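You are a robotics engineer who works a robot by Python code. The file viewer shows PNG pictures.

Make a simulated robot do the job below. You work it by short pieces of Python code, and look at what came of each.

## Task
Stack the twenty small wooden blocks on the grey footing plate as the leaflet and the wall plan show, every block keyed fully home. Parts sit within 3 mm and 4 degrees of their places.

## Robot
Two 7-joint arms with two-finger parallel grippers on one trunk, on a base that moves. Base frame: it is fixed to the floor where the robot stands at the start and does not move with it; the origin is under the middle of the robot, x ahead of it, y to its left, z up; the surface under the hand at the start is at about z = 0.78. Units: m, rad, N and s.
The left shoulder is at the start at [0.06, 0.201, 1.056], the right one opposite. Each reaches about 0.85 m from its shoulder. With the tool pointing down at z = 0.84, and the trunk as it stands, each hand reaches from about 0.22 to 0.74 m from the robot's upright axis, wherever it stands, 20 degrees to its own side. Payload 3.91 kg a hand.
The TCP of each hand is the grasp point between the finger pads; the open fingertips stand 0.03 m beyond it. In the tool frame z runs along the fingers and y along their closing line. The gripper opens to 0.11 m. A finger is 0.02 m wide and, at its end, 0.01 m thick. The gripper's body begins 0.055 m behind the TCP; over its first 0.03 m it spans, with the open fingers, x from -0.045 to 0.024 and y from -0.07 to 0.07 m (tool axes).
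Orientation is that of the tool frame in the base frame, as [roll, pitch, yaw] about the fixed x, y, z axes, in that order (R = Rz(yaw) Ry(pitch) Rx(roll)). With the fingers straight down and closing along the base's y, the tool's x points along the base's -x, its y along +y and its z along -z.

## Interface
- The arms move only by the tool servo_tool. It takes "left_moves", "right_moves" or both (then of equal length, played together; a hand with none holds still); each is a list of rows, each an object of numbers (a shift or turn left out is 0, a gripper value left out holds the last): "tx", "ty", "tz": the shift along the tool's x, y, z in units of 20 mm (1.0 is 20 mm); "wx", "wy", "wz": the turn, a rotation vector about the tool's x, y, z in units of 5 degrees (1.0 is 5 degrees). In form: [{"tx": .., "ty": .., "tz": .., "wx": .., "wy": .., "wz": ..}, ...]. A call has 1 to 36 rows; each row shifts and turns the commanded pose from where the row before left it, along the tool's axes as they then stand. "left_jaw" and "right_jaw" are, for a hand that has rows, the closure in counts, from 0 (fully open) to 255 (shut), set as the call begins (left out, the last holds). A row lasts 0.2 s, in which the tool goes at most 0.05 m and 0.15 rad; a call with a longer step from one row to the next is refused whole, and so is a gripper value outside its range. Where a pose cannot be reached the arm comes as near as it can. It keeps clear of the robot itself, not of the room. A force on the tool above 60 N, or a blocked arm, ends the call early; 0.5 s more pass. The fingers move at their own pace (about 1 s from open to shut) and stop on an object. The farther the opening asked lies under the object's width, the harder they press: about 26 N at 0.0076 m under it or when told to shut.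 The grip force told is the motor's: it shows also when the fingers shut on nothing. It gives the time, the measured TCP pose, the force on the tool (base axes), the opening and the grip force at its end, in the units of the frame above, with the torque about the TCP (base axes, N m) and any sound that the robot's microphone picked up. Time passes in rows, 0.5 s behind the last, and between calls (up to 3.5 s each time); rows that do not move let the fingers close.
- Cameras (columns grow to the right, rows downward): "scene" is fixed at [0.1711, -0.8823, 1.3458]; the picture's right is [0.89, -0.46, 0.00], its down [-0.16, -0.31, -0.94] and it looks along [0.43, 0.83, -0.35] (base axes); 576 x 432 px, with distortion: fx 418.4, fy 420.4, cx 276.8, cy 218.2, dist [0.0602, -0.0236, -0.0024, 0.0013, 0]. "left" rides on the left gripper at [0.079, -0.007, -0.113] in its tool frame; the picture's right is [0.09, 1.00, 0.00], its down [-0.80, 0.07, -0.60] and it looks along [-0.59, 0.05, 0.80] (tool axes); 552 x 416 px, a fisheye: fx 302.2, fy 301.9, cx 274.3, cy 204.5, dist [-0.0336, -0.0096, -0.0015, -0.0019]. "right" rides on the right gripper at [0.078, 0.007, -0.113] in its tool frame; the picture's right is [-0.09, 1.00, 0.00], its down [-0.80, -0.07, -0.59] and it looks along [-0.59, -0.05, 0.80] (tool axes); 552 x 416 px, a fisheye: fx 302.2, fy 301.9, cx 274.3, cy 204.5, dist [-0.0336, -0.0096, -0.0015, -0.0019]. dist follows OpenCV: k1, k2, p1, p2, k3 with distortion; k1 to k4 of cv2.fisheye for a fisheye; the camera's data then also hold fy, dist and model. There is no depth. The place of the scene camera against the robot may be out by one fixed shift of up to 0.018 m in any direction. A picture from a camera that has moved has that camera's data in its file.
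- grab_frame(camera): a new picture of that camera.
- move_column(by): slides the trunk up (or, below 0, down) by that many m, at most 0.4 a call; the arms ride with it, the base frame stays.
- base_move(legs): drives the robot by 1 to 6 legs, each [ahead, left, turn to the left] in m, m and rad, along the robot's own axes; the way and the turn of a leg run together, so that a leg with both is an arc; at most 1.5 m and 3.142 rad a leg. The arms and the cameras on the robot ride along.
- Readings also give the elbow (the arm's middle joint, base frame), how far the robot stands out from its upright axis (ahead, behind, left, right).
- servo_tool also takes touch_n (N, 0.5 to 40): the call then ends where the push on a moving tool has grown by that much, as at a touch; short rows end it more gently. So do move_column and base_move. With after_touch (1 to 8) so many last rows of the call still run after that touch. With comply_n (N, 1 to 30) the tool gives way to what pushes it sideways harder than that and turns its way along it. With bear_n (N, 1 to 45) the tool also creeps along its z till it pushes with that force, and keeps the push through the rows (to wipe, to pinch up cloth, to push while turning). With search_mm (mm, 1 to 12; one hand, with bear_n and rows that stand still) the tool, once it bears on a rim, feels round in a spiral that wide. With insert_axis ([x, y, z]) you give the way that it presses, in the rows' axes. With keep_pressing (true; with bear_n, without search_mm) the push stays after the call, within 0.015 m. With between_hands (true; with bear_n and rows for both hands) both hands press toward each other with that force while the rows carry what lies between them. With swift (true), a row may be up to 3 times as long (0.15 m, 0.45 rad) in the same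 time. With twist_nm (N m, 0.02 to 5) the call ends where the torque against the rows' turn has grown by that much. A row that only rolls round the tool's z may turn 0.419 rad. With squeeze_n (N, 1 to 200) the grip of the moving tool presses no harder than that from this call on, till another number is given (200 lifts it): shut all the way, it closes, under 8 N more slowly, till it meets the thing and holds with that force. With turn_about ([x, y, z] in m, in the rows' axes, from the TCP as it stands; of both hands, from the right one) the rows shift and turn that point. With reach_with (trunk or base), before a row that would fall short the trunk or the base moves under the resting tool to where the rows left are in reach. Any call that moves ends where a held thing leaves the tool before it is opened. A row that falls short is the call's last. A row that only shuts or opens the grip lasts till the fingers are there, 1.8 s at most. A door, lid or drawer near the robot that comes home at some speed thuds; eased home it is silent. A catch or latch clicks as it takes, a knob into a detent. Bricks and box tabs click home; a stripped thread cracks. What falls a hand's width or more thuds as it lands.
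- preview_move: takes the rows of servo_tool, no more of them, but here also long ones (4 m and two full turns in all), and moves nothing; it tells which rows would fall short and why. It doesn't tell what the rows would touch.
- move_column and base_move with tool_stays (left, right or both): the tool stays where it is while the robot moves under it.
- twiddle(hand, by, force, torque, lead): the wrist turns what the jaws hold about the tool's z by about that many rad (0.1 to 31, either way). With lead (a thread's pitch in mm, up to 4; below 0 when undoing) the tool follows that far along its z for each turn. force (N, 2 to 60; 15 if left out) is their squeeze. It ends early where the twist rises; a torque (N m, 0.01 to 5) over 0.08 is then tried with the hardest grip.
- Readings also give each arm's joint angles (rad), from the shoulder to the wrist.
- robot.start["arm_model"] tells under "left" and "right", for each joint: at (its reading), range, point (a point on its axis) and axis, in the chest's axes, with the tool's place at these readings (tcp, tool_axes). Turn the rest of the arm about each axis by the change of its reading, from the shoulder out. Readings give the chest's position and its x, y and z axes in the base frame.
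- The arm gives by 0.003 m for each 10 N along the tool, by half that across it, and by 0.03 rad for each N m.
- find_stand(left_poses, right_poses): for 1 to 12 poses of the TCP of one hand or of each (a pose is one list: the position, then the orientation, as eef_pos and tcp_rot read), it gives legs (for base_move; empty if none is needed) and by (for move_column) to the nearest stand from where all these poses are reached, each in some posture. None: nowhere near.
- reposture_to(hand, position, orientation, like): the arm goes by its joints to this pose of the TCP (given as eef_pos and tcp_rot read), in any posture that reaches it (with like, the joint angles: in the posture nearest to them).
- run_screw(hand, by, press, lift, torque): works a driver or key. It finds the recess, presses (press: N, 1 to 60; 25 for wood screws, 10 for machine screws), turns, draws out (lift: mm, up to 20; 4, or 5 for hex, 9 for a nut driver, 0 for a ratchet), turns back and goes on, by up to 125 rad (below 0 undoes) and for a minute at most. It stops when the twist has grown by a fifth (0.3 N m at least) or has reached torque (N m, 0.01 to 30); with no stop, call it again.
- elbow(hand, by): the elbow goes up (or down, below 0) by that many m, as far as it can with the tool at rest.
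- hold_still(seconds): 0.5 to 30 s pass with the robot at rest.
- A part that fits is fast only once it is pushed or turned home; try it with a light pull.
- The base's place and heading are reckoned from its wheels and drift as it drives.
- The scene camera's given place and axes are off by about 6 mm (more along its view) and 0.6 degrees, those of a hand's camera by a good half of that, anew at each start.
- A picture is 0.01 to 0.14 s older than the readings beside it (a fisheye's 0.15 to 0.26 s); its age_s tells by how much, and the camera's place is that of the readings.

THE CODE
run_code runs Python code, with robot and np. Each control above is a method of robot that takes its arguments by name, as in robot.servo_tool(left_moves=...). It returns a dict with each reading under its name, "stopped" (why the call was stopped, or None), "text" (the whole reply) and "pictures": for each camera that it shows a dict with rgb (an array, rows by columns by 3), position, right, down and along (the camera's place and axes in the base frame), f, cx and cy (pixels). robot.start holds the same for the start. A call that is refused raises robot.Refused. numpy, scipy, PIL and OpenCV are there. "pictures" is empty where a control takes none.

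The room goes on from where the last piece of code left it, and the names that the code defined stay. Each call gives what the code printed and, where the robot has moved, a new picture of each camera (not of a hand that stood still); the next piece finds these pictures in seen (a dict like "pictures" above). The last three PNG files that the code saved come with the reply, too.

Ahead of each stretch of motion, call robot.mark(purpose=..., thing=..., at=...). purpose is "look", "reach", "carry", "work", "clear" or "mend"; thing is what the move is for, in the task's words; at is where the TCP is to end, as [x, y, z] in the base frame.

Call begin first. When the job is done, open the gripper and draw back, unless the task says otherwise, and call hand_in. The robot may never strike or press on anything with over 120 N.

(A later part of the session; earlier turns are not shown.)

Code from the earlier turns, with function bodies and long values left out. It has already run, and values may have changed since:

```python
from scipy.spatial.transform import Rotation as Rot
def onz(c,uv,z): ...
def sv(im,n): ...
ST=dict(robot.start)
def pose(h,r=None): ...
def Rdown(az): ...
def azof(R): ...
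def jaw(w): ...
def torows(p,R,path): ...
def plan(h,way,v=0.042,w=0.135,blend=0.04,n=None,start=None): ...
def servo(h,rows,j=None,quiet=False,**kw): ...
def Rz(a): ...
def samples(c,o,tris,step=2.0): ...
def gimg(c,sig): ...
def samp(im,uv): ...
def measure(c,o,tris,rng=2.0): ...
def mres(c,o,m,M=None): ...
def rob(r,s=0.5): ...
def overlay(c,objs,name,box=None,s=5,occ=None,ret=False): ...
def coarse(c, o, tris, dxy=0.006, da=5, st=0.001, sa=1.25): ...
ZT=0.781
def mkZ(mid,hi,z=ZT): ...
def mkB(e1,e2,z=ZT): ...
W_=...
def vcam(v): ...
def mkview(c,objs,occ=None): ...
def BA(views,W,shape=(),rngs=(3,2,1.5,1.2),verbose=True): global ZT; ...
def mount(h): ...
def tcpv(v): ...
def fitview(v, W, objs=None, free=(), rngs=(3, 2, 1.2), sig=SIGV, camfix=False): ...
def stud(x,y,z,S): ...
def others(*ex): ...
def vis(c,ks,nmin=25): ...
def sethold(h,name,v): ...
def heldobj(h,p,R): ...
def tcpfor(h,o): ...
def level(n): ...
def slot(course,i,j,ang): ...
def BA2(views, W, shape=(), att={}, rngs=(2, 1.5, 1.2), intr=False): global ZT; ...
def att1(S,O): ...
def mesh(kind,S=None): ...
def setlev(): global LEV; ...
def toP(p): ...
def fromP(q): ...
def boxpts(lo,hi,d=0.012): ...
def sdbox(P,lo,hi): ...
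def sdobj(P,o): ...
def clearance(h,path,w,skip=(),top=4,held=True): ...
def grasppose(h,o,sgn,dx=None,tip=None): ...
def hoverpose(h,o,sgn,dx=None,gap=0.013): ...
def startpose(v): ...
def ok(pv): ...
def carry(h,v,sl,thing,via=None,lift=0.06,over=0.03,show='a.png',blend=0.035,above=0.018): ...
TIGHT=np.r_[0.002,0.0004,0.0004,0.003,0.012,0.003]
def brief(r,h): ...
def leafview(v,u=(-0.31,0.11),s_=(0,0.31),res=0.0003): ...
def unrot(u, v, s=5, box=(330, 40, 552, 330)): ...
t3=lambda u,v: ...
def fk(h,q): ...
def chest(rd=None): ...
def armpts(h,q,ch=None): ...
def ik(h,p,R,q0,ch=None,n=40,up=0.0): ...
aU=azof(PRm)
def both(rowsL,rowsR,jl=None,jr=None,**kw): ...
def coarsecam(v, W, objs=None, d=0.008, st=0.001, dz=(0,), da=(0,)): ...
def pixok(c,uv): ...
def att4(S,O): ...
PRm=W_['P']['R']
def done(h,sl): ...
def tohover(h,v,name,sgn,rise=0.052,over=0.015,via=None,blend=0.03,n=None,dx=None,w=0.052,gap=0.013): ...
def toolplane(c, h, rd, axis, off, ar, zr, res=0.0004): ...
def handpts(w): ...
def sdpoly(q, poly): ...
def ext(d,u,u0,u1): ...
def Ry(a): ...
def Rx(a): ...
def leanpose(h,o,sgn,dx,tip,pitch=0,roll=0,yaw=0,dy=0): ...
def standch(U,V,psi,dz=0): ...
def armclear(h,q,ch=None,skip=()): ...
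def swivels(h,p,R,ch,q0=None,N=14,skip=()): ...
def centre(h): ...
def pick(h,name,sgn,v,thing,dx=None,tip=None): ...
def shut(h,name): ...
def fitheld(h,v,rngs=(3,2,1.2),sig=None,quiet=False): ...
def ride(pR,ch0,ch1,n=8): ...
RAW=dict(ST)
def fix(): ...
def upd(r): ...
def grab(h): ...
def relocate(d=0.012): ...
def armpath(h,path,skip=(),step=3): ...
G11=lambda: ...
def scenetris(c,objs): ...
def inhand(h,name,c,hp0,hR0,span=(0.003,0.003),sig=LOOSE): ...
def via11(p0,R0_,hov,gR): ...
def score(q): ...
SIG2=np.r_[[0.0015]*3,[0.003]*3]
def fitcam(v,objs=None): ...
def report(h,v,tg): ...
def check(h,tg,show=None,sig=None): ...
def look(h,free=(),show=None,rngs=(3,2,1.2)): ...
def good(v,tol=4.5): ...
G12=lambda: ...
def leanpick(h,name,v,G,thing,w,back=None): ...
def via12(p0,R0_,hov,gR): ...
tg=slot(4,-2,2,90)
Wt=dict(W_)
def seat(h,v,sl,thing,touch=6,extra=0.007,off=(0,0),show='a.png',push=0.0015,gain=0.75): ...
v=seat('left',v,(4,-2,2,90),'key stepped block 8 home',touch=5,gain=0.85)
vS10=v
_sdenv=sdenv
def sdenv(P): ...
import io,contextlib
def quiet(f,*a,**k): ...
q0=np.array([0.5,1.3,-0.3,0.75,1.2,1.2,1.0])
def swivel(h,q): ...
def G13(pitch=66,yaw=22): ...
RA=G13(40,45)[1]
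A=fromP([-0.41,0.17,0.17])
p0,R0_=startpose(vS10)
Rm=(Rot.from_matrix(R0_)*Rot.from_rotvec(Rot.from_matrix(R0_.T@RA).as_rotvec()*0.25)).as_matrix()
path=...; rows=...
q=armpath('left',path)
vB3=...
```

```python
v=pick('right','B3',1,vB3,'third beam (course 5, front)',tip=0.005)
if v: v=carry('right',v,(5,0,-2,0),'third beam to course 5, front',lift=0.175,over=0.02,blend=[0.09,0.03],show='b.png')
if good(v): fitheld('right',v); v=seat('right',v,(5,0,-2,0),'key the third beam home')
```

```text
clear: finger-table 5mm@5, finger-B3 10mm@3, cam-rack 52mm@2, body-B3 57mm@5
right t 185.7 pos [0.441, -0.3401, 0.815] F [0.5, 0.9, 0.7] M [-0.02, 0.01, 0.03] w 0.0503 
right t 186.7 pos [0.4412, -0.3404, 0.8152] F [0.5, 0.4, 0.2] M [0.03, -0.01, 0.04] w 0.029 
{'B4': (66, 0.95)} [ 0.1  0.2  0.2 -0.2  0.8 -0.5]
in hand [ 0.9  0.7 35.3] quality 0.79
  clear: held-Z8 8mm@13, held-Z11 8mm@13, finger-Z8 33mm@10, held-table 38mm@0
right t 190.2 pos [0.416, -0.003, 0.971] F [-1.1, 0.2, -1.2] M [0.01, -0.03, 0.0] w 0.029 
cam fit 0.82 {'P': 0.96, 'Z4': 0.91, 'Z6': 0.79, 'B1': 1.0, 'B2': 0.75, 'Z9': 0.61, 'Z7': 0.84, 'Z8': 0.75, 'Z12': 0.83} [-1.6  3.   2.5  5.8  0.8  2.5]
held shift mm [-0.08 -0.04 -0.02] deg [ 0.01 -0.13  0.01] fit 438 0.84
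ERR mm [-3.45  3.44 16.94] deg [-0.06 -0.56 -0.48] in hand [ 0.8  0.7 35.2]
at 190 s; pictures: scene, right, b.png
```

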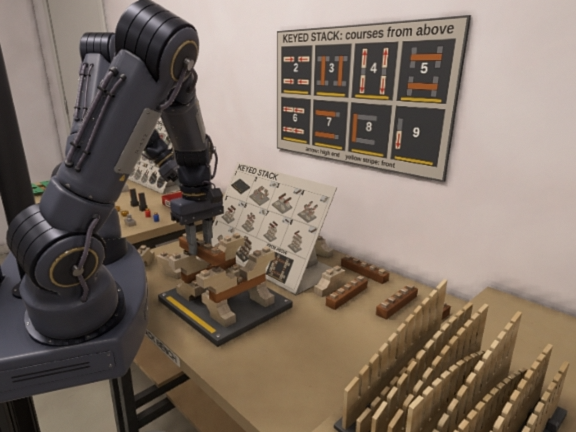

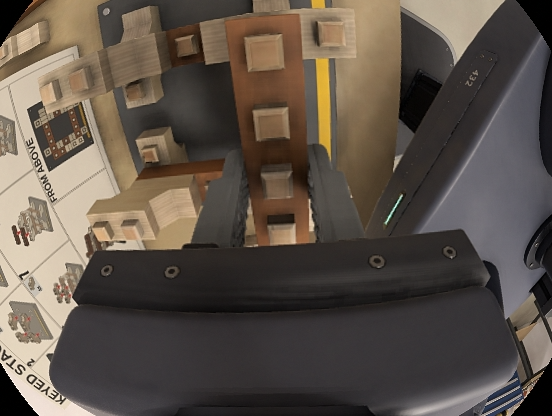

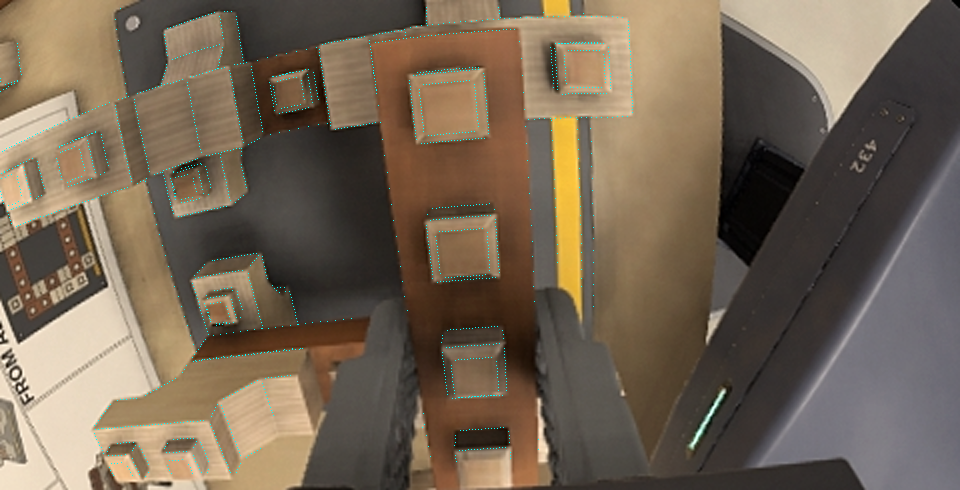

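```python
v=check('right',slot(5,0,-2,0),None,TIGHT)
print(v['c']['age_s'],ST['t'])
Wt=dict(W_); print(fitview(v,Wt,[k for k in v['objs'] if k not in('Z8',)],['Z8'],rngs=(2,1.2),sig=SIG2,camfix=True)['Z8'],PRm.T@(Wt['Z8']['p']-W_['Z8']['p'])*1000)
v=seat('right',v,(5,0,-2,0),'key the third beam home',gain=0.85,off=(0,-0.0005))
```

```text
cam fit 0.82 {'P': 0.96, 'Z4': 0.9, 'Z6': 0.78, 'B1': 1.0, 'B2': 0.75, 'Z9': 0.61, 'Z7': 0.84, 'Z8': 0.75, 'Z12': 0.84} [-1.5  2.9  2.5  5.8  0.7  2.5]
held shift mm [-0.01 -0.01  0.  ] deg [ 0.01 -0.01  0.01] fit 438 0.83
ERR mm [-3.46  3.44 16.92] deg [-0.05 -0.55 -0.48] in hand [ 0.8  0.7 35.2]
0.193 190.2
(227, 0.81) [ 0.1043 -0.1033  0.    ]
right t 192.3 pos [0.4137, -0.0083, 0.9614] F [-0.2, 0.5, 3.9] M [-0.18, -0.07, 0.01] w 0.029 
   | a touch in row 6; it went on from row 12
cam fit 0.77 {'P': 0.96, 'Z4': 0.88, 'Z6': 0.81, 'B1': 1.0, 'B2': 0.73, 'Z9': 0.48, 'Z7': 0.78, 'Z8': 0.58, 'Z12': 0.82} [-3.   1.   1.5  0.5 -0.8  3.6]
held shift mm [ 0.75  0.04 -0.64] deg [-0.01  0.97  0.01] fit 475 0.83
ERR mm [0.46 1.46 9.43] deg [ 0.04 -0.93  0.37] in hand [ 1.6  0.7 34.6]
at 192 s; pictures: scene, right, a.png
```

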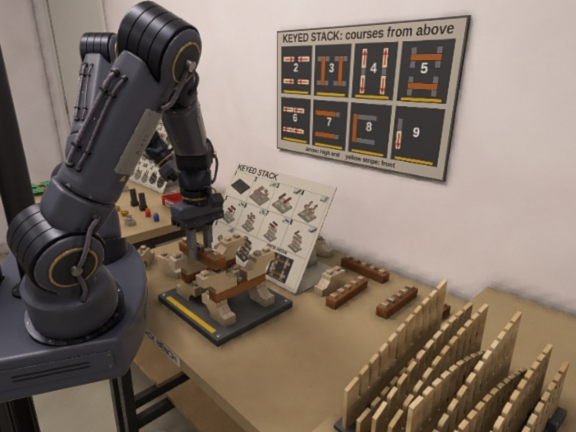

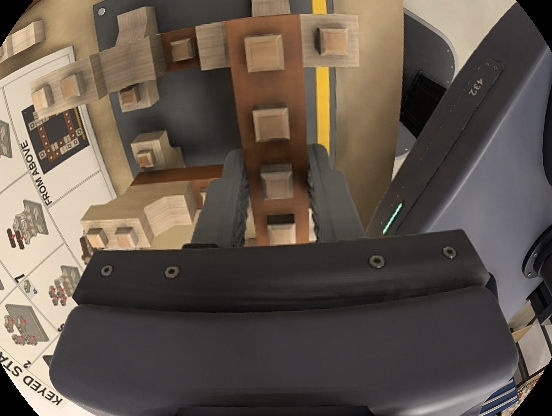

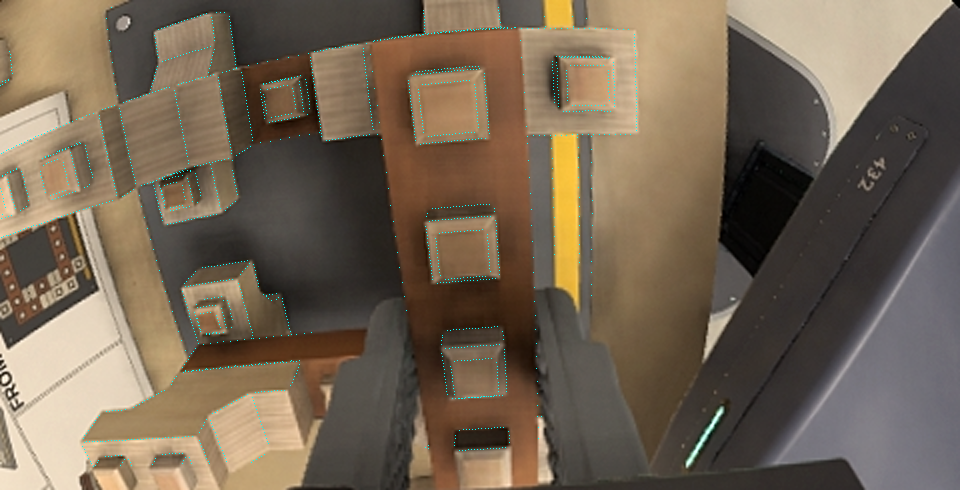

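```python
def seat(h,v,sl,thing,touch=6,extra=0.007,off=(0,0),show='a.png',push=0.0015,gain=0.85,**kw):
    tg=slot(*sl); tg2=dict(tg,p=tg['p']+W_['P']['R']@np.r_[off,0]); p0,R0_=startpose(v); gp,gR=tcpfor(h,tg2); z0=p0[2]-gp[2]
    gp=gp+np.r_[(p0-gp)[:2]*(1-gain),0]
    zs=[z for z in (0.0155,0.013,0.0105,0.008,0.0055,0.003,0.001,-0.001,-0.003,-0.005,-0.007,-0.009) if -extra-1e-4<z<z0-0.0005]
    if z0<0.012: zs=[z0+0.001]+zs
    if push: zs+=[zs[-1]-push]
    rows=torows(p0,R0_,[(gp+[0,0,z],gR) for z in zs])
    robot.mark(purpose='work',thing=thing,at=gp.tolist())
    r=servo(h,rows,touch_n=touch,**(dict(after_touch=1) if push else {}),**kw)
    return check(h,tg,show,sig=TIGHT)
try: v=seat('right',v,(5,0,-2,0),'key the third beam home',touch=7,gain=1,off=(0,-0.0003),comply_n=1.5)
except robot.Refused as e: print('refused',e)
```

```text
right t 194.6 pos [0.4124, -0.0079, 0.9539] F [0.4, -0.3, 4.8] M [0.03, 0.03, 0.01] w 0.029 
   | a touch in row 7; it went on from row 9
cam fit 0.81 {'P': 0.94, 'Z4': 0.89, 'Z5': 1.0, 'Z6': 0.81, 'B1': 1.0, 'B2': 0.79, 'Z7': 0.82, 'Z8': 0.72, 'Z12': 0.82} [-1.8  1.7  1.4  4.2 -0.2  3.5]
held shift mm [-0.02 -0.02 -0.12] deg [-0.01  0.25  0.01] fit 488 0.83
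ERR mm [-0.1   0.23  0.21] deg [ 0.07 -0.01 -0.16] in hand [ 1.5  0.7 34.5]
at 195 s; pictures: scene, right, a.png
```

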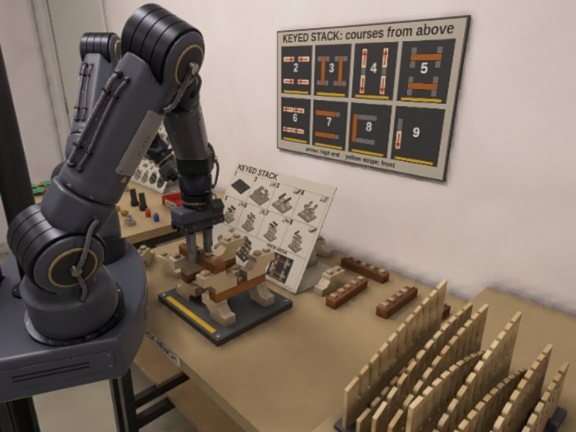

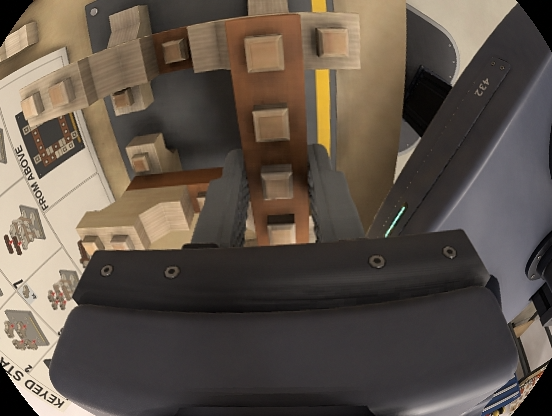

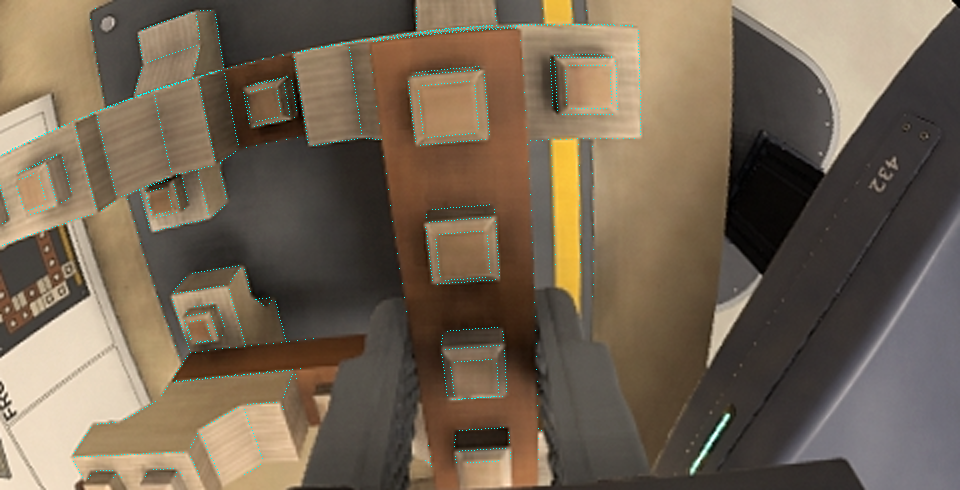

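```python
vS11=v; done('right',(5,0,-2,0))
GB4=lambda:leanpose('right',W_['B4'],-1,0.0,0.0065,-12,0,0,-0.001)
g,Rg=GB4(); hp=g+[0,0,0.062]; p0,R0_=startpose(vS11)
rows,path=plan('right',[(p0+[0,0,0.042],R0_),(hp+PRm@[0.01,-0.05,0.085],Rg),(hp,Rg)],start=(p0,R0_),blend=[0.015,0.06]); clearance('right',path,0.042,top=6); armpath('right',path)
clearance('right',[(hp+(g-hp)*f,Rg) for f in np.linspace(0,1,8)],0.042,top=6)
if ok(robot.preview_move(right_moves=rows)):
    robot.mark(purpose='reach',thing='fourth beam (course 5, back)',at=hp.tolist())
    r=servo('right',[{},{}]+rows,jaw(0.042)); v=look('right',['B4'],'a.png')
```

```text
clear: finger-B3 5mm@0, finger-Z7 21mm@7, finger-Z9 21mm@16, body-leaflet 30mm@16, finger-Z8 35mm@3, finger-B4 36mm@16
  arm: 0:fore-B3 174 | 3:fore-B3 201 | 6:fore-B3 208 | 9:fore-Z7 217 | 12:fore-leaflet 179 | 15:fore-leaflet 108 | 16:fore-leaflet 102 [-0.23  1.24  0.03  0.89 -0.39  0.92 -0.07]
  clear: finger-Z9 3mm@7, finger-table 4mm@7, finger-B4 5mm@5, body-leaflet 30mm@0, body-Z9 33mm@7, body-B4 51mm@7
right t 199.7 pos [0.7602, -0.1086, 0.8782] F [0.4, 0.3, -0.1] M [-0.02, 0.0, 0.0] w 0.0418 
cam fit 0.85 {'Z9': 0.91, 'B5': 0.86, 'B6': 0.97, 'B7': 0.82, 'B4': 0.82} [-0.1  0.2 -0.7  2.6  0.3  1. ]
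  B4 fit (426, 0.83) shift mm [0.1 0.1 0. ] deg -0.0
at 200 s; pictures: scene, right, a.png
```

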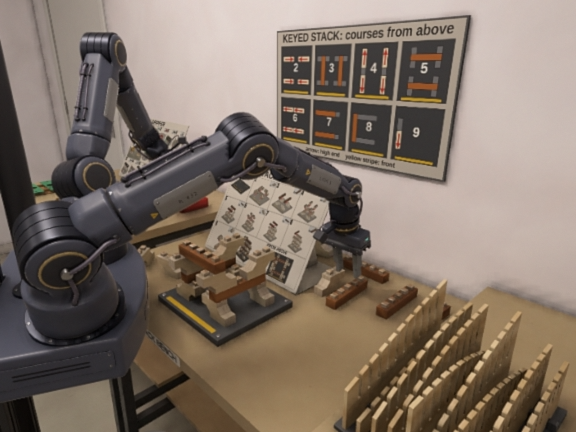

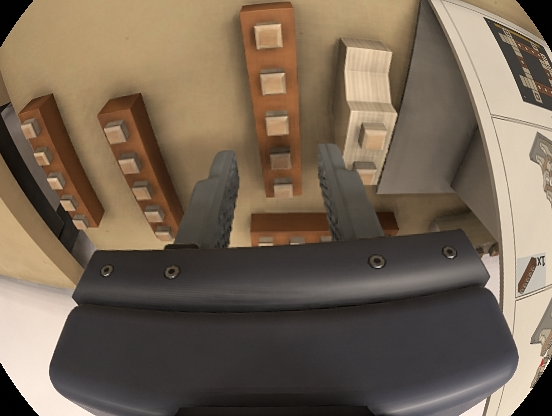

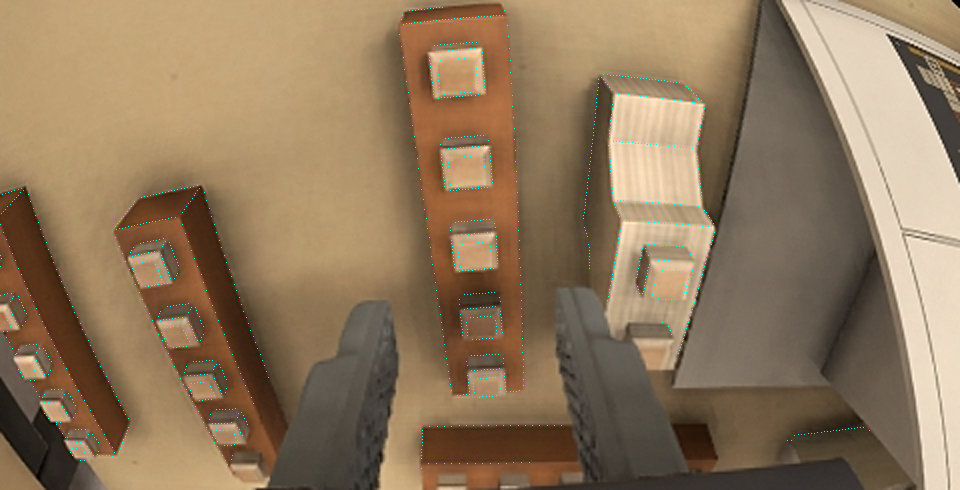

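```python
vB4=v
v=leanpick('right','B4',vB4,GB4(),'fourth beam (course 5, back)',0.042)
def viaB4(p0,R0_,hov,gR):
    Rm=(Rot.from_matrix(R0_)*Rot.from_rotvec(Rot.from_matrix(R0_.T@gR).as_rotvec()*0.45)).as_matrix()
    return [(p0+[0,0,0.075],R0_),(fromP([0.19,0.13,0.19]),Rm),(hov+[0,0,0.025],gR)]
if v and v['q']>0.65:
    v=carry('right',v,(5,0,2,180),'fourth beam to course 5, back',via=viaB4,blend=[0.025,0.05,0.025],show='b.png')
    if good(v,6): fitheld('right',v); v=seat('right',v,(5,0,2,180),'key the fourth beam home',touch=7,comply_n=1.5)
```

```text
clear: finger-Z9 4mm@7, finger-table 4mm@7, finger-B4 4mm@7, body-leaflet 31mm@1, body-Z9 33mm@7, body-B4 51mm@7
right t 202.7 pos [0.7621, -0.107, 0.8159] F [-0.5, -0.1, -0.1] M [0.0, -0.03, 0.02] w 0.0418 
fore-leaflet 82 [0.1127, 0.0223, 1.0837]
cam fit 0.83 {'Z9': 0.79, 'B5': 0.88, 'B7': 0.75, 'B4': 0.85} [ 0.5  1.  -1.2  2.8  1.2  1.1]
  B4 fit (490, 0.83) shift mm [-0.1 -0.2  0. ] deg -0.0
right t 203.7 pos [0.7618, -0.1067, 0.8159] F [0.5, 0.2, 0.5] M [0.01, -0.04, -0.01] w 0.0288 
{'Z9': (356, 0.77), 'B5': (217, 0.9), 'B7': (162, 0.75)} [ 0.4 -0.2 -0.1  1.4 -0.3  2.2]
in hand [-0.1  0.6 36.5] [-0.11 -0.04  0.24] quality 0.8
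  clear: held-Z7 8mm@14, held-Z12 8mm@14, finger-Z9 17mm@0, held-Z9 24mm@0
right t 207.4 pos [0.5332, 0.0209, 0.9717] F [-0.4, -0.2, -0.2] M [-0.01, 0.01, 0.06] w 0.0288 
cam fit 0.80 {'P': 0.88, 'Z1': 0.75, 'Z5': 0.82, 'B1': 0.84, 'B2': 0.74, 'B3': 0.79, 'Z11': 0.89, 'Z7': 0.72, 'Z8': 0.82} [-3.6  0.4  1.3 -0.9  0.7  1.1]
held shift mm [-0.32  0.03 -0.38] deg [-0.  -0.3 -0. ] fit 470 0.68
ERR mm [-2.17  4.99 17.75] deg [-0.18 -0.17 -0.24] in hand [-0.4  0.6 36.1]
held shift mm [ 0.11  0.01 -0.18] deg [-0.    0.08 -0.  ] fit 471 0.68
right t 210.3 pos [0.5302, 0.0178, 0.9542] F [-1.1, -1.3, 5.1] M [-0.01, 0.07, -0.1] w 0.0288 
   | a touch in row 11; it went on from row 12
cam fit 0.78 {'P': 0.91, 'Z1': 0.7, 'Z5': 0.65, 'B1': 0.85, 'B2': 0.62, 'B3': 0.72, 'Z11': 0.91, 'Z7': 0.82, 'Z8': 0.84} [-2.5  1.1  1.4 -0.2 -0.8  1.5]
held shift mm [ 0.17 -0.01 -0.12] deg [ 0.02  0.12 -0.01] fit 476 0.7
ERR mm [ 0.12  0.61 -0.3 ] deg [-0.14  0.01  0.03] in hand [-0.2  0.6 35.8]
at 210 s; pictures: scene, right, c.png, b.png, a.png
```

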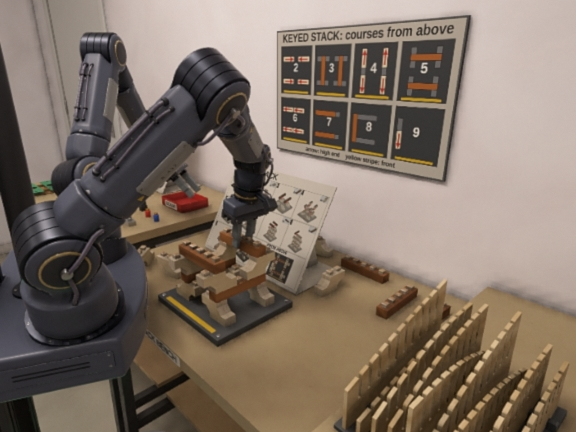

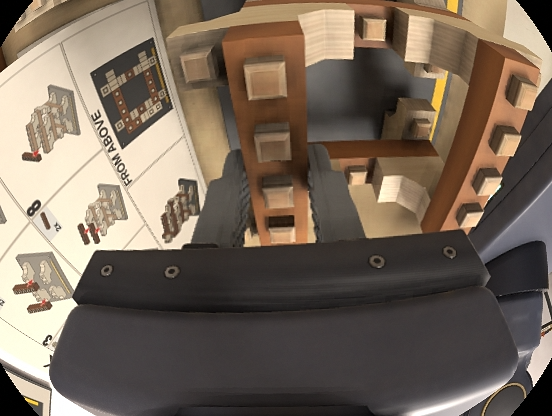

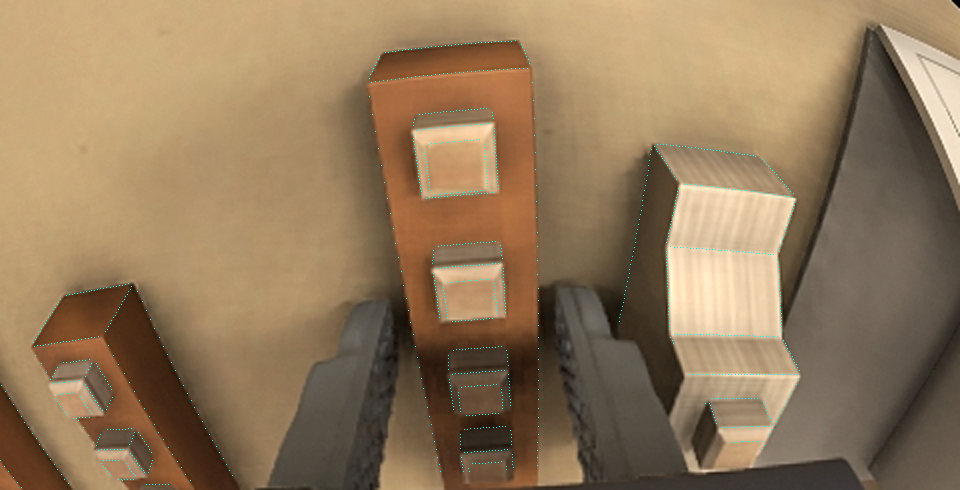

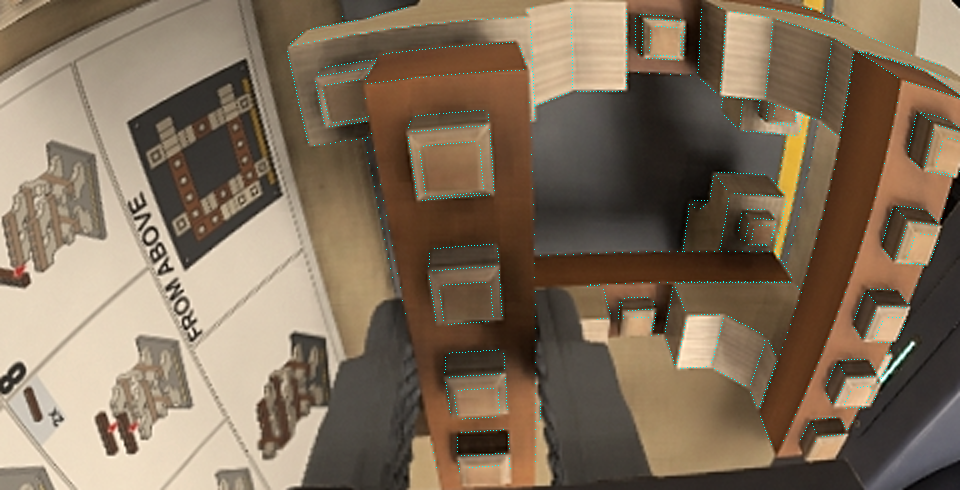

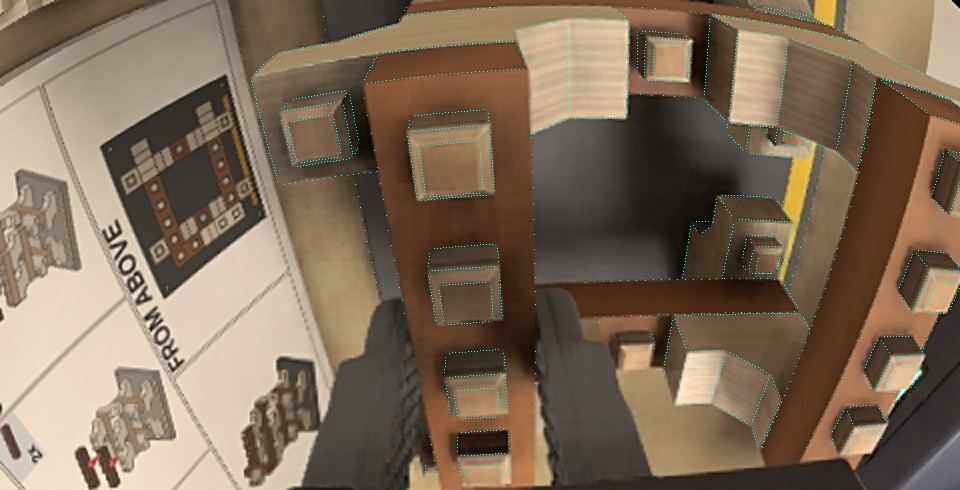

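```python
vS12=v; done('right',(5,0,2,180))
sv(leafview(vS12,(-0.06,0.1),(0,0.12),0.00015),'a.png')
p0,R0_=startpose(vS12); pk=fromP([0.30,0.06,0.20]); Rk=Rdown(aU+np.radians(-70))
rows,path=plan('right',[(p0+[0,0,0.045],R0_),(pk,Rk)],start=(p0,R0_),blend=0.015); clearance('right',path,0.05)
if ok(robot.preview_move(right_moves=rows)):
    robot.mark(purpose='clear',thing='fourth beam',at=pk.tolist())
    r=servo('right',[{},{}]+rows,jaw(0.05))
def toswivel(h,q,s):
    p,R=fk(h,q)[:2]; cp,cR=chest(); p=cR@p+cp; R=cR@R; q=np.array(q,float)
    for it in range(200):
        d=s-swivel(h,q)
        if abs(d)<1: break
        t,T,pts,axs=fk(h,q); J=np.r_[np.cross(axs,t-pts).T,axs.T]; n=np.linalg.svd(J)[2][-1]
        a=swivel(h,q+0.1*n)-swivel(h,q-0.1*n); q=q+0.03*n*np.sign(a*d); q,e=ik(h,p,R,q)
    return q
def simpath(h,q,path,step=3):
    out=[]
    for i,(p,R) in enumerate(path):
        q,e=ik(h,p,R,q)
        if i%step==0 or i==len(path)-1: out.append('%d:%s s%d%s'%(i,armclear(h,q),swivel(h,q),'' if e<0.002 else ' !%.3f'%e))
    print('  arm:',' | '.join(out),q.round(2)); return q
g,Rg=G13(); hp=g+PRm@[-0.022,-0.007,0.047]
way13=[(fromP([-0.405,0.355,0.13]),G13(52,32)[1]),(hp+PRm@[-0.05,-0.012,0.012],Rg),(hp,Rg)]
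rows,path=plan('left',way13,blend=[0.05,0.03],v=0.03); clearance('left',path,0.058,top=8)
desc=[(hp+(g-hp)*f,Rg) for f in np.linspace(0,1,5)]; clearance('left',desc,0.058,top=8)
for s0 in(0,20,35,50):
    q=toswivel('left',ST['left_joint angles'],s0); print(s0,q.round(2)); q=simpath('left',q,path,4); simpath('left',q,desc,2)
```

```text
clear: finger-B4 9mm@0, finger-Z7 37mm@2, finger-Z12 41mm@0, body-B4 61mm@0
right t 214.6 pos [0.6101, -0.2652, 0.9971] F [0.3, -0.4, -0.5] M [0.01, -0.01, 0.03] w 0.0503 
  clear: body-wall 19mm@14, finger-Z13 20mm@14, finger-wall 21mm@14, body-strut 34mm@14, wrist-tray 36mm@11, finger-strut 36mm@14, finger-leaflet 39mm@4, cam-leaflet 42mm@13
  clear: finger-Z13 6mm@4, body-wall 12mm@4, finger-wall 14mm@4, body-strut 15mm@4, finger-table 16mm@4, body-table 18mm@4, body-foot 25mm@4, finger-strut 26mm@4
0 [ 0.65  0.29 -0.53  1.9   0.92  0.94  0.9 ]
  arm: 0:upper-B3 199 s-1 | 4:fore-tray 163 s-4 | 8:fore-tray 100 s-2 | 12:fore-tray 49 s4 | 14:fore-leaflet 37 s5 [ 0.67  1.17 -0.2   0.85  1.17  1.27  0.96]
  arm: 0:fore-leaflet 37 s5 | 2:fore-leaflet 25 s5 | 4:fore-leaflet 13 s5 [ 0.66  1.3  -0.19  0.74  1.19  1.23  0.95]
20 [1.61 0.3  0.61 1.9  0.54 0.74 1.19]
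  arm: 0:upper-B3 199 s21 | 4:fore-tray 163 s31 | 8:fore-tray 100 s41 | 12:fore-tray 49 s49 | 14:fore-tray 58 s50 [0.99 1.24 0.65 0.85 0.34 1.04 1.22]
  arm: 0:fore-tray 58 s50 | 2:fore-tray 53 s51 | 4:fore-leaflet 43 s52 [0.94 1.36 0.64 0.74 0.33 1.03 1.19]
35 [1.98 0.46 1.12 1.9  0.14 0.66 1.52]
  arm: 0:upper-B3 199 s36 | 4:fore-tray 163 s47 | 8:fore-tray 100 s60 | 12:fore-tray 49 s68 | 14:fore-tray 58 s69 [ 1.08  1.33  0.98  0.85 -0.04  1.02  1.38]
  arm: 0:fore-tray 58 s69 | 2:fore-tray 51 s70 | 4:fore-sideL 46 s71 [ 1.02  1.45  0.97  0.74 -0.05  1.01  1.33]
50 [ 2.1   0.66  1.39  1.9  -0.28  0.68  1.88]
  arm: 0:upper-B3 199 s51 | 4:fore-tray 163 s62 | 8:fore-tray 100 s75 | 12:fore-tray 49 s84 | 14:fore-tray 57 s84 [ 1.13  1.43  1.23  0.85 -0.35  1.04  1.51]
  arm: 0:fore-tray 57 s84 | 2:fore-tray 49 s85 | 4:fore-tray 45 s86 [ 1.06  1.53  1.22  0.74 -0.36  1.03  1.45]
at 215 s; pictures: scene, right, a.png
```

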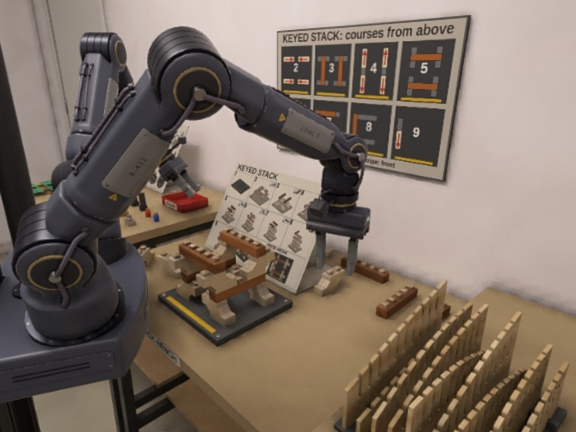

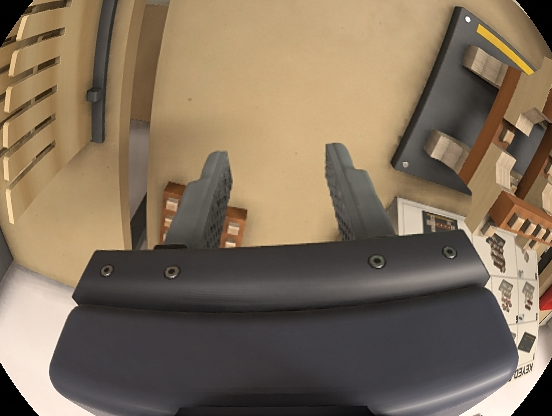

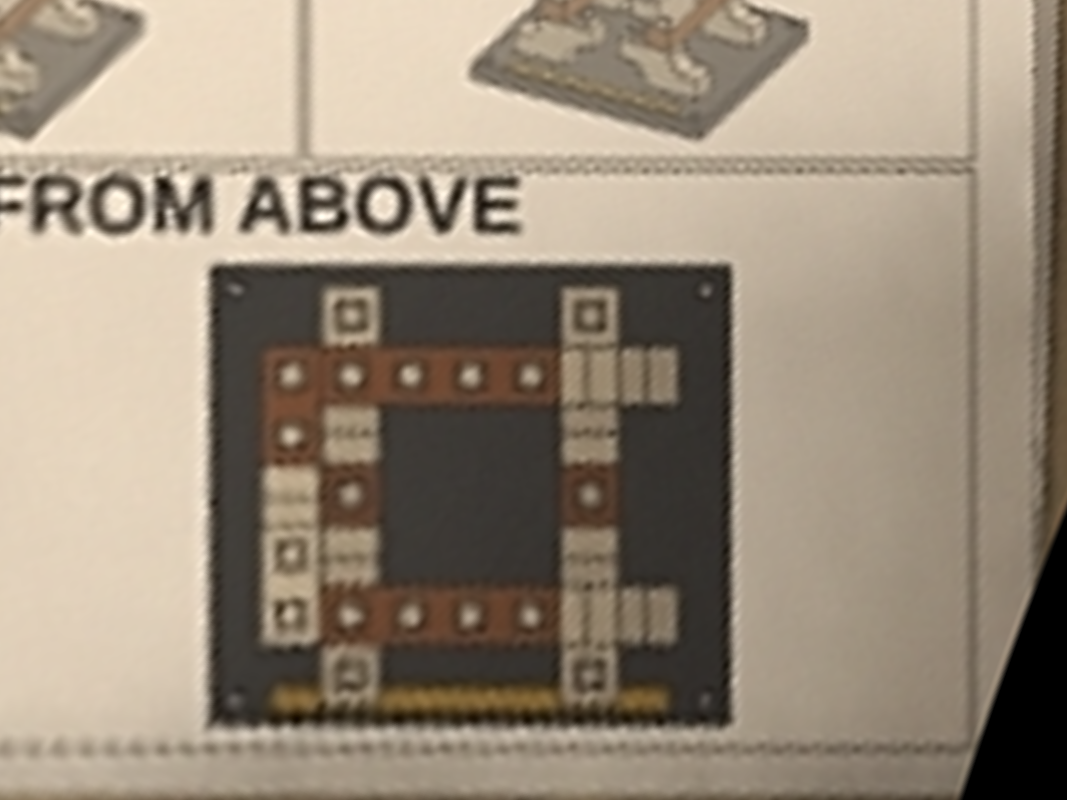

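```python
q=toswivel('left',ST['left_joint angles'],12); print(q.round(2))
robot.mark(purpose='reach',thing='stepped block 9 behind the leaflet (course 6)',at=hp.tolist())
r=upd(robot.reposture_to(hand='left',position=RAW['left_eef_pos'],orientation=RAW['left_tcp_rot'],like=q.tolist())); brief(r,'left'); print(r['left_joint angles'],swivel('left',r['left_joint angles']))
vA=look('left',[],'b.png')
print(PRm.T@(tcpv(vA)[0]-pose('left')[0]),'leaf corner',toP(onz(vcam(vA),(326,151),ZT+0.003)),'foot corner',toP(onz(vcam(vA),(210,53),ZT+0.004)))
rows,path=plan('left',way13,blend=[0.05,0.03],v=0.03); cl=clearance('left',path,0.058,top=8); q=simpath('left',np.array(ST['left_joint angles']),path,4); simpath('left',q,desc,2)
print(robot.preview_move(left_moves=rows+torows(hp,Rg,[(g,Rg)]))['text'])
```

```text
[1.24 0.26 0.17 1.9  0.71 0.81 1.05]
left t 216.3 pos [0.5215, 0.4513, 0.9676] F [0.9, -0.7, 0.6] M [-0.02, 0.01, -0.02] w 0.054 
[1.196, 0.258, 0.119, 1.892, 0.719, 0.819, 1.052] 11
cam fit 0.84 {'P': 0.86, 'Z1': 0.82, 'Z2': 0.83, 'Z4': 0.75, 'B1': 0.9, 'Z12': 0.85} [-0.8 -0.5 -1.9  1.9 -1.9 -0.9]
[-0.0011  0.0016 -0.0011] leaf corner [-0.318   0.1624 -0.0133] foot corner [-0.3229  0.3456 -0.0123]
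  clear: body-wall 19mm@14, finger-Z13 20mm@14, finger-wall 21mm@14, body-strut 34mm@14, wrist-tray 36mm@11, finger-strut 36mm@14, finger-leaflet 39mm@4, cam-leaflet 42mm@13
  arm: 0:upper-B3 199 s12 | 4:fore-tray 163 s16 | 8:fore-tray 99 s23 | 12:fore-tray 49 s30 | 14:fore-leaflet 55 s31 [0.87 1.18 0.31 0.85 0.7  1.11 1.09]
  arm: 0:fore-leaflet 55 s31 | 2:fore-leaflet 44 s32 | 4:fore-leaflet 33 s32 [0.83 1.31 0.3  0.74 0.7  1.09 1.06]
every row is in reach
at 216 s; pictures: scene, b.png
```

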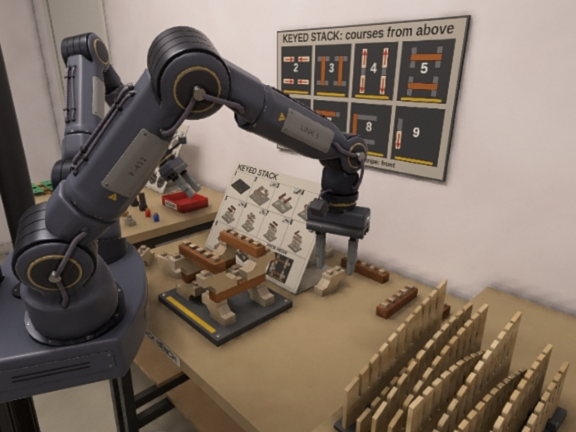

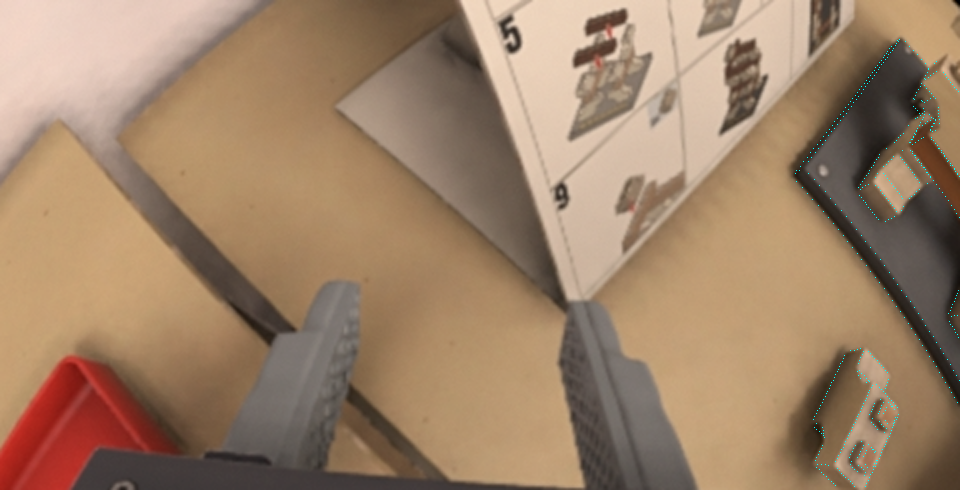

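```python
rows,path=plan('left',way13,blend=[0.05,0.03],v=0.024,start=startpose(vA))
r=servo('left',rows,jaw(0.058)); print(r['left_joint angles'],armclear('left',ST['left_joint angles']),swivel('left',ST['left_joint angles']),r['chest position'])
vL13=look('left',['Z13'],'a.png'); print(toP(tcpv(vL13)[0]),toP(hp))
g,Rg=G13(); simpath('left',np.array(ST['left_joint angles']),[(g,Rg)])
```

```text
left t 220.3 pos [0.7919, 0.3581, 0.8666] F [0.2, -0.5, 0.4] M [-0.02, 0.01, 0.0] w 0.0582 
[0.874, 1.15, 0.321, 0.895, 0.7, 1.084, 1.079] fore-leaflet 55 32 [0.1126, 0.0221, 1.0809]
cam fit 0.72 {'B5': 0.9, 'B6': 0.87, 'Z10': 0.41, 'Z13': 0.72} [-3.1 -0.4 -0.9  1.8  3.9  6.8]
  Z13 fit (314, 0.74) shift mm [-1.8 -2.   0. ] deg -0.1
[-0.2458  0.4036  0.0688] [-0.2497  0.406   0.0683]
  arm: 0:fore-leaflet 33 s33 [0.84 1.29 0.32 0.77 0.69 1.08 1.06]
at 220 s; pictures: scene, left, a.png
```

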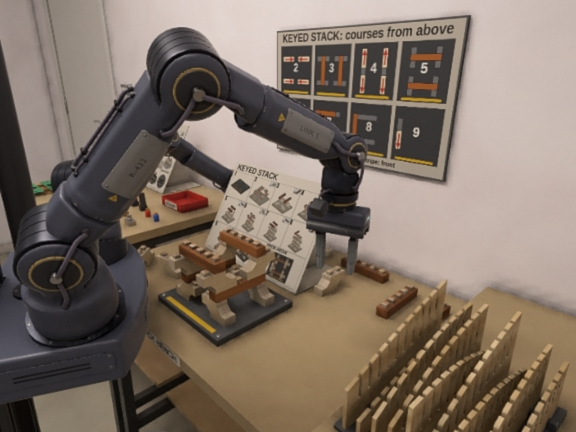

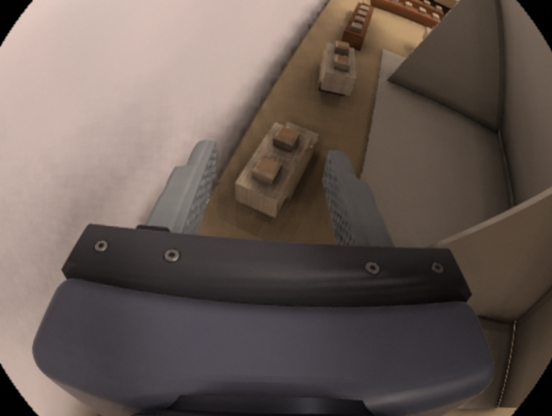

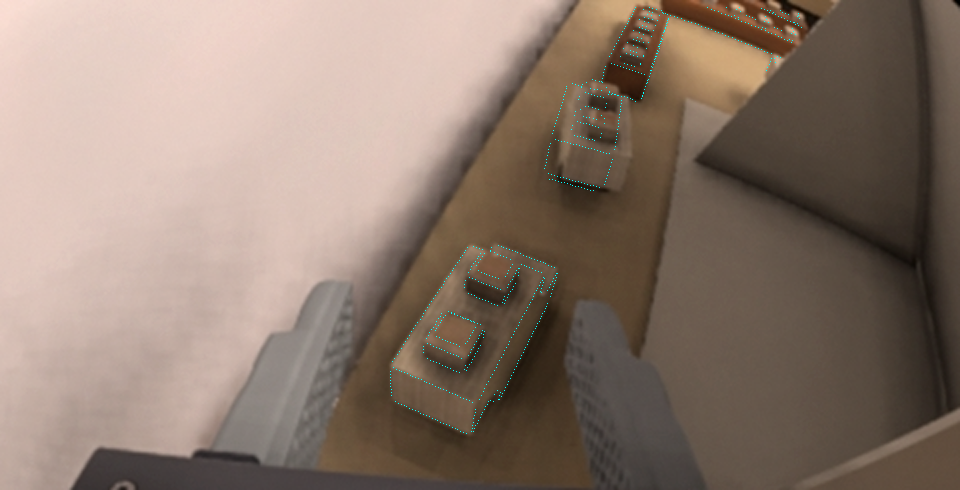

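```python
c=vcam(vL13)
W_['Z10']=mkZ(onz(c,(342,45),ZT+0.057),onz(c,(341,59),ZT+0.057),ZT); W_['Z10'],sc=coarse(c,W_['Z10'],scenetris(c,list(W_.values())),dxy=0.006,da=10)
print(fitview(vL13,W_,['B5','B6','Z13'],['Z10'],rngs=(2,1.2),sig=SIG2),toP(W_['Z10']['p']),np.degrees(azof(PRm.T@W_['Z10']['R'])))
overlay(vcam(vL13),[W_['Z10']],'a.png',box=(290,20,390,110),s=8)
v=leanpick('left','Z13',vL13,G13(),'stepped block 9 behind the leaflet (course 6)',0.058)
```

```text
{'B5': (71, 0.87), 'B6': (110, 0.89), 'Z13': (316, 0.74), 'Z10': (158, 0.8)} [-0.038   0.3999 -0.0163] -170.30540342067007
  clear: finger-Z13 5mm@6, body-wall 13mm@6, body-strut 14mm@6, finger-wall 16mm@6, finger-table 16mm@6, body-table 18mm@6
left t 223.1 pos [0.8056, 0.3428, 0.8198] F [-0.1, -0.2, -0.1] M [-0.02, 0.0, -0.02] w 0.0582 
fore-leaflet 36 [0.1126, 0.022, 1.0809]
cam fit 0.76 {'B6': 0.81, 'Z10': 0.72, 'Z13': 0.78} [ 0.3 -1.6  1.4  0.6 -0.5 -1. ]
  Z13 fit (391, 0.79) shift mm [0.  0.5 0. ] deg -0.2
left t 224.2 pos [0.8058, 0.343, 0.8196] F [0.4, 0.7, 1.0] M [-0.01, -0.04, 0.0] w 0.0288 
{'B6': (33, 0.76), 'Z10': (177, 0.7)} [ 0.4 -0.7 -0.3  1.4  1.2  0.4]
in hand [-13.4   0.6  61.6] [ 0.25  0.88 -0.16] quality 0.82
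at 224 s; pictures: scene, left, a.png, c.png, b.png
```

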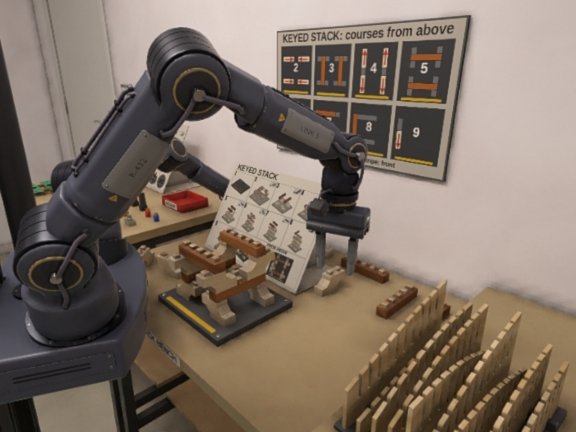

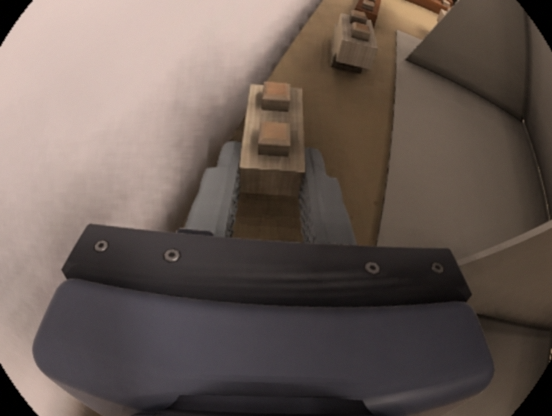

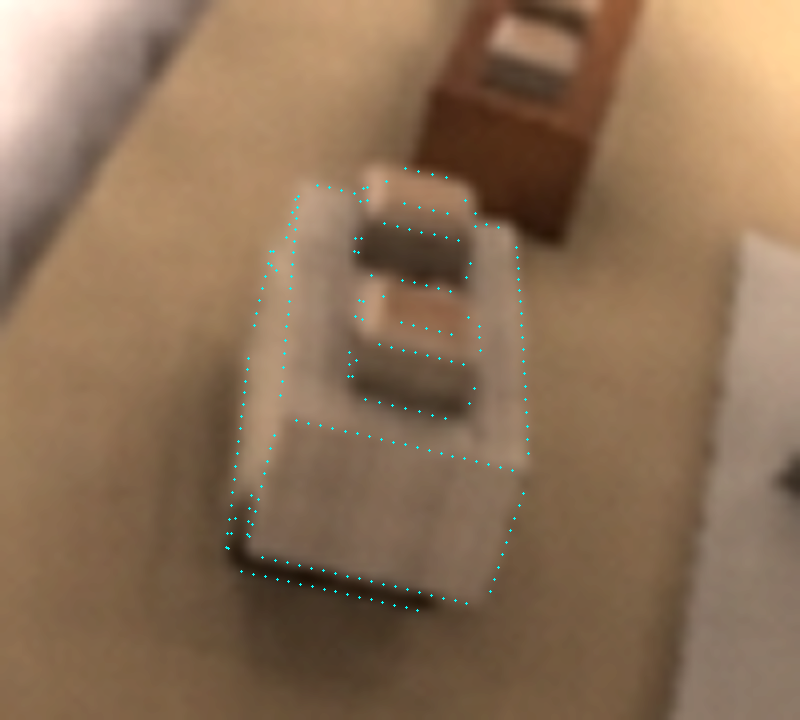

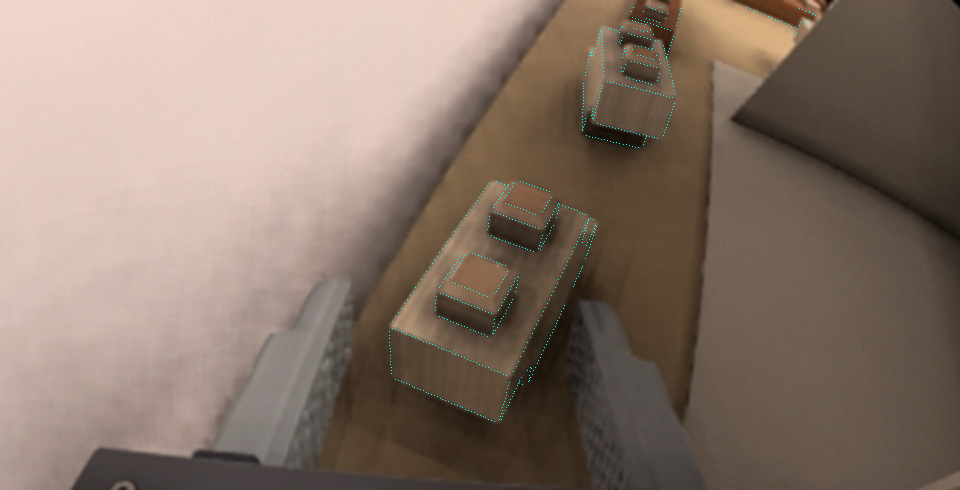

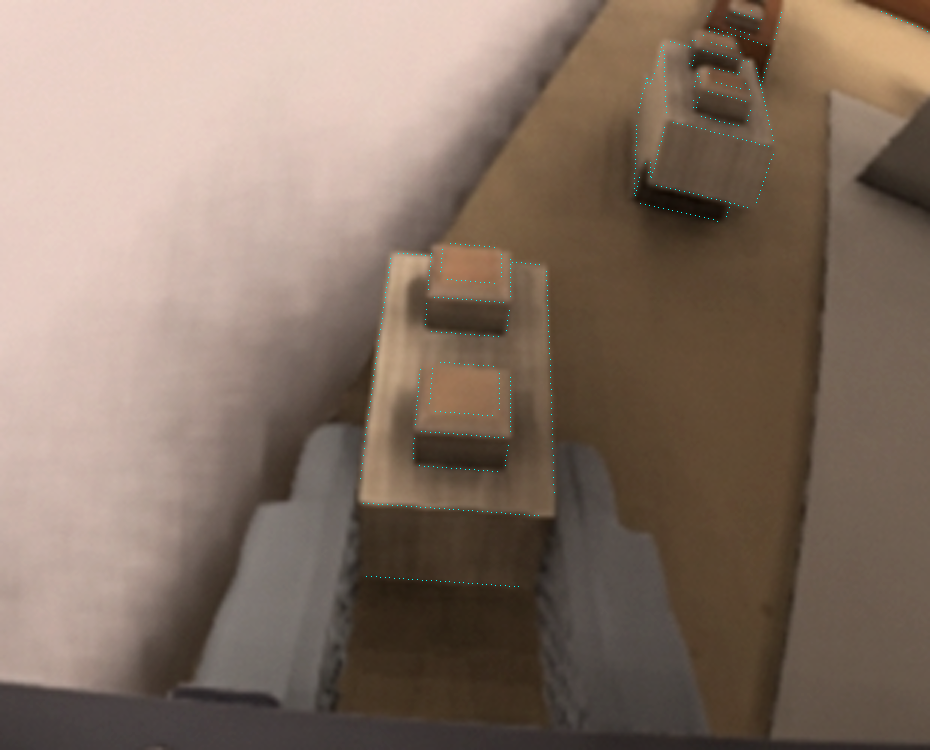

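```python
def yawed(R,deg): return Rz(np.radians(deg))@R
def via13(p0,R0_,hov,gR):
    return [(p0+PRm@[-0.018,-0.006,0.047],R0_),(p0+PRm@[-0.09,-0.025,0.085],R0_),(fromP([-0.43,0.335,0.155]),yawed(R0_,22)),(fromP([-0.44,0.15,0.20]),yawed(R0_,22)),(fromP([-0.24,0.07,0.235]),yawed(gR,4)),(hov+[0,0,0.022],gR)]
bl13=[0.02,0.03,0.05,0.06,0.05,0.02]
tg=slot(6,-2,2,180); gp,gR=tcpfor('left',tg); hov=gp+[0,0,0.018]; p0,R0_=startpose(v)
rows,path=plan('left',via13(p0,R0_,hov,gR)+[(hov,gR)],start=(p0,R0_),blend=bl13,v=0.036); cl=clearance('left',path[1:],0.029,top=10); simpath('left',np.array(ST['left_joint angles']),path,3); print(len(rows),robot.preview_move(left_moves=rows)['text'])
clearance('left',[(gp,gR)],0.05,top=6)
```

```text
clear: held-B4 9mm@23, body-wall 15mm@0, held-wall 23mm@0, held-leaflet 27mm@10, body-strut 29mm@0, finger-wall 32mm@0, held-Z12 32mm@23, held-table 33mm@0, finger-B4 33mm@23, cam-leaflet 42mm@1
  arm: 0:fore-leaflet 39 s33 | 3:fore-tray 56 s30 | 6:fore-tray 94 s26 | 9:fore-tray 128 s22 | 12:fore-tray 154 s15 | 15:fore-tray 176 s14 | 18:upper-B3 196 s17 | 21:upper-B3 196 s25 | 24:fore-leaflet 190 s33 [1.13 0.4  0.71 2.3  0.97 0.71 0.63]
25 every row is in reach
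  clear: held-B4 -2mm@0, held-Z12 14mm@0, finger-B4 23mm@0, finger-Z12 36mm@0, held-B1 63mm@0, held-Z7 65mm@0
at 224 s; pictures: scene
```

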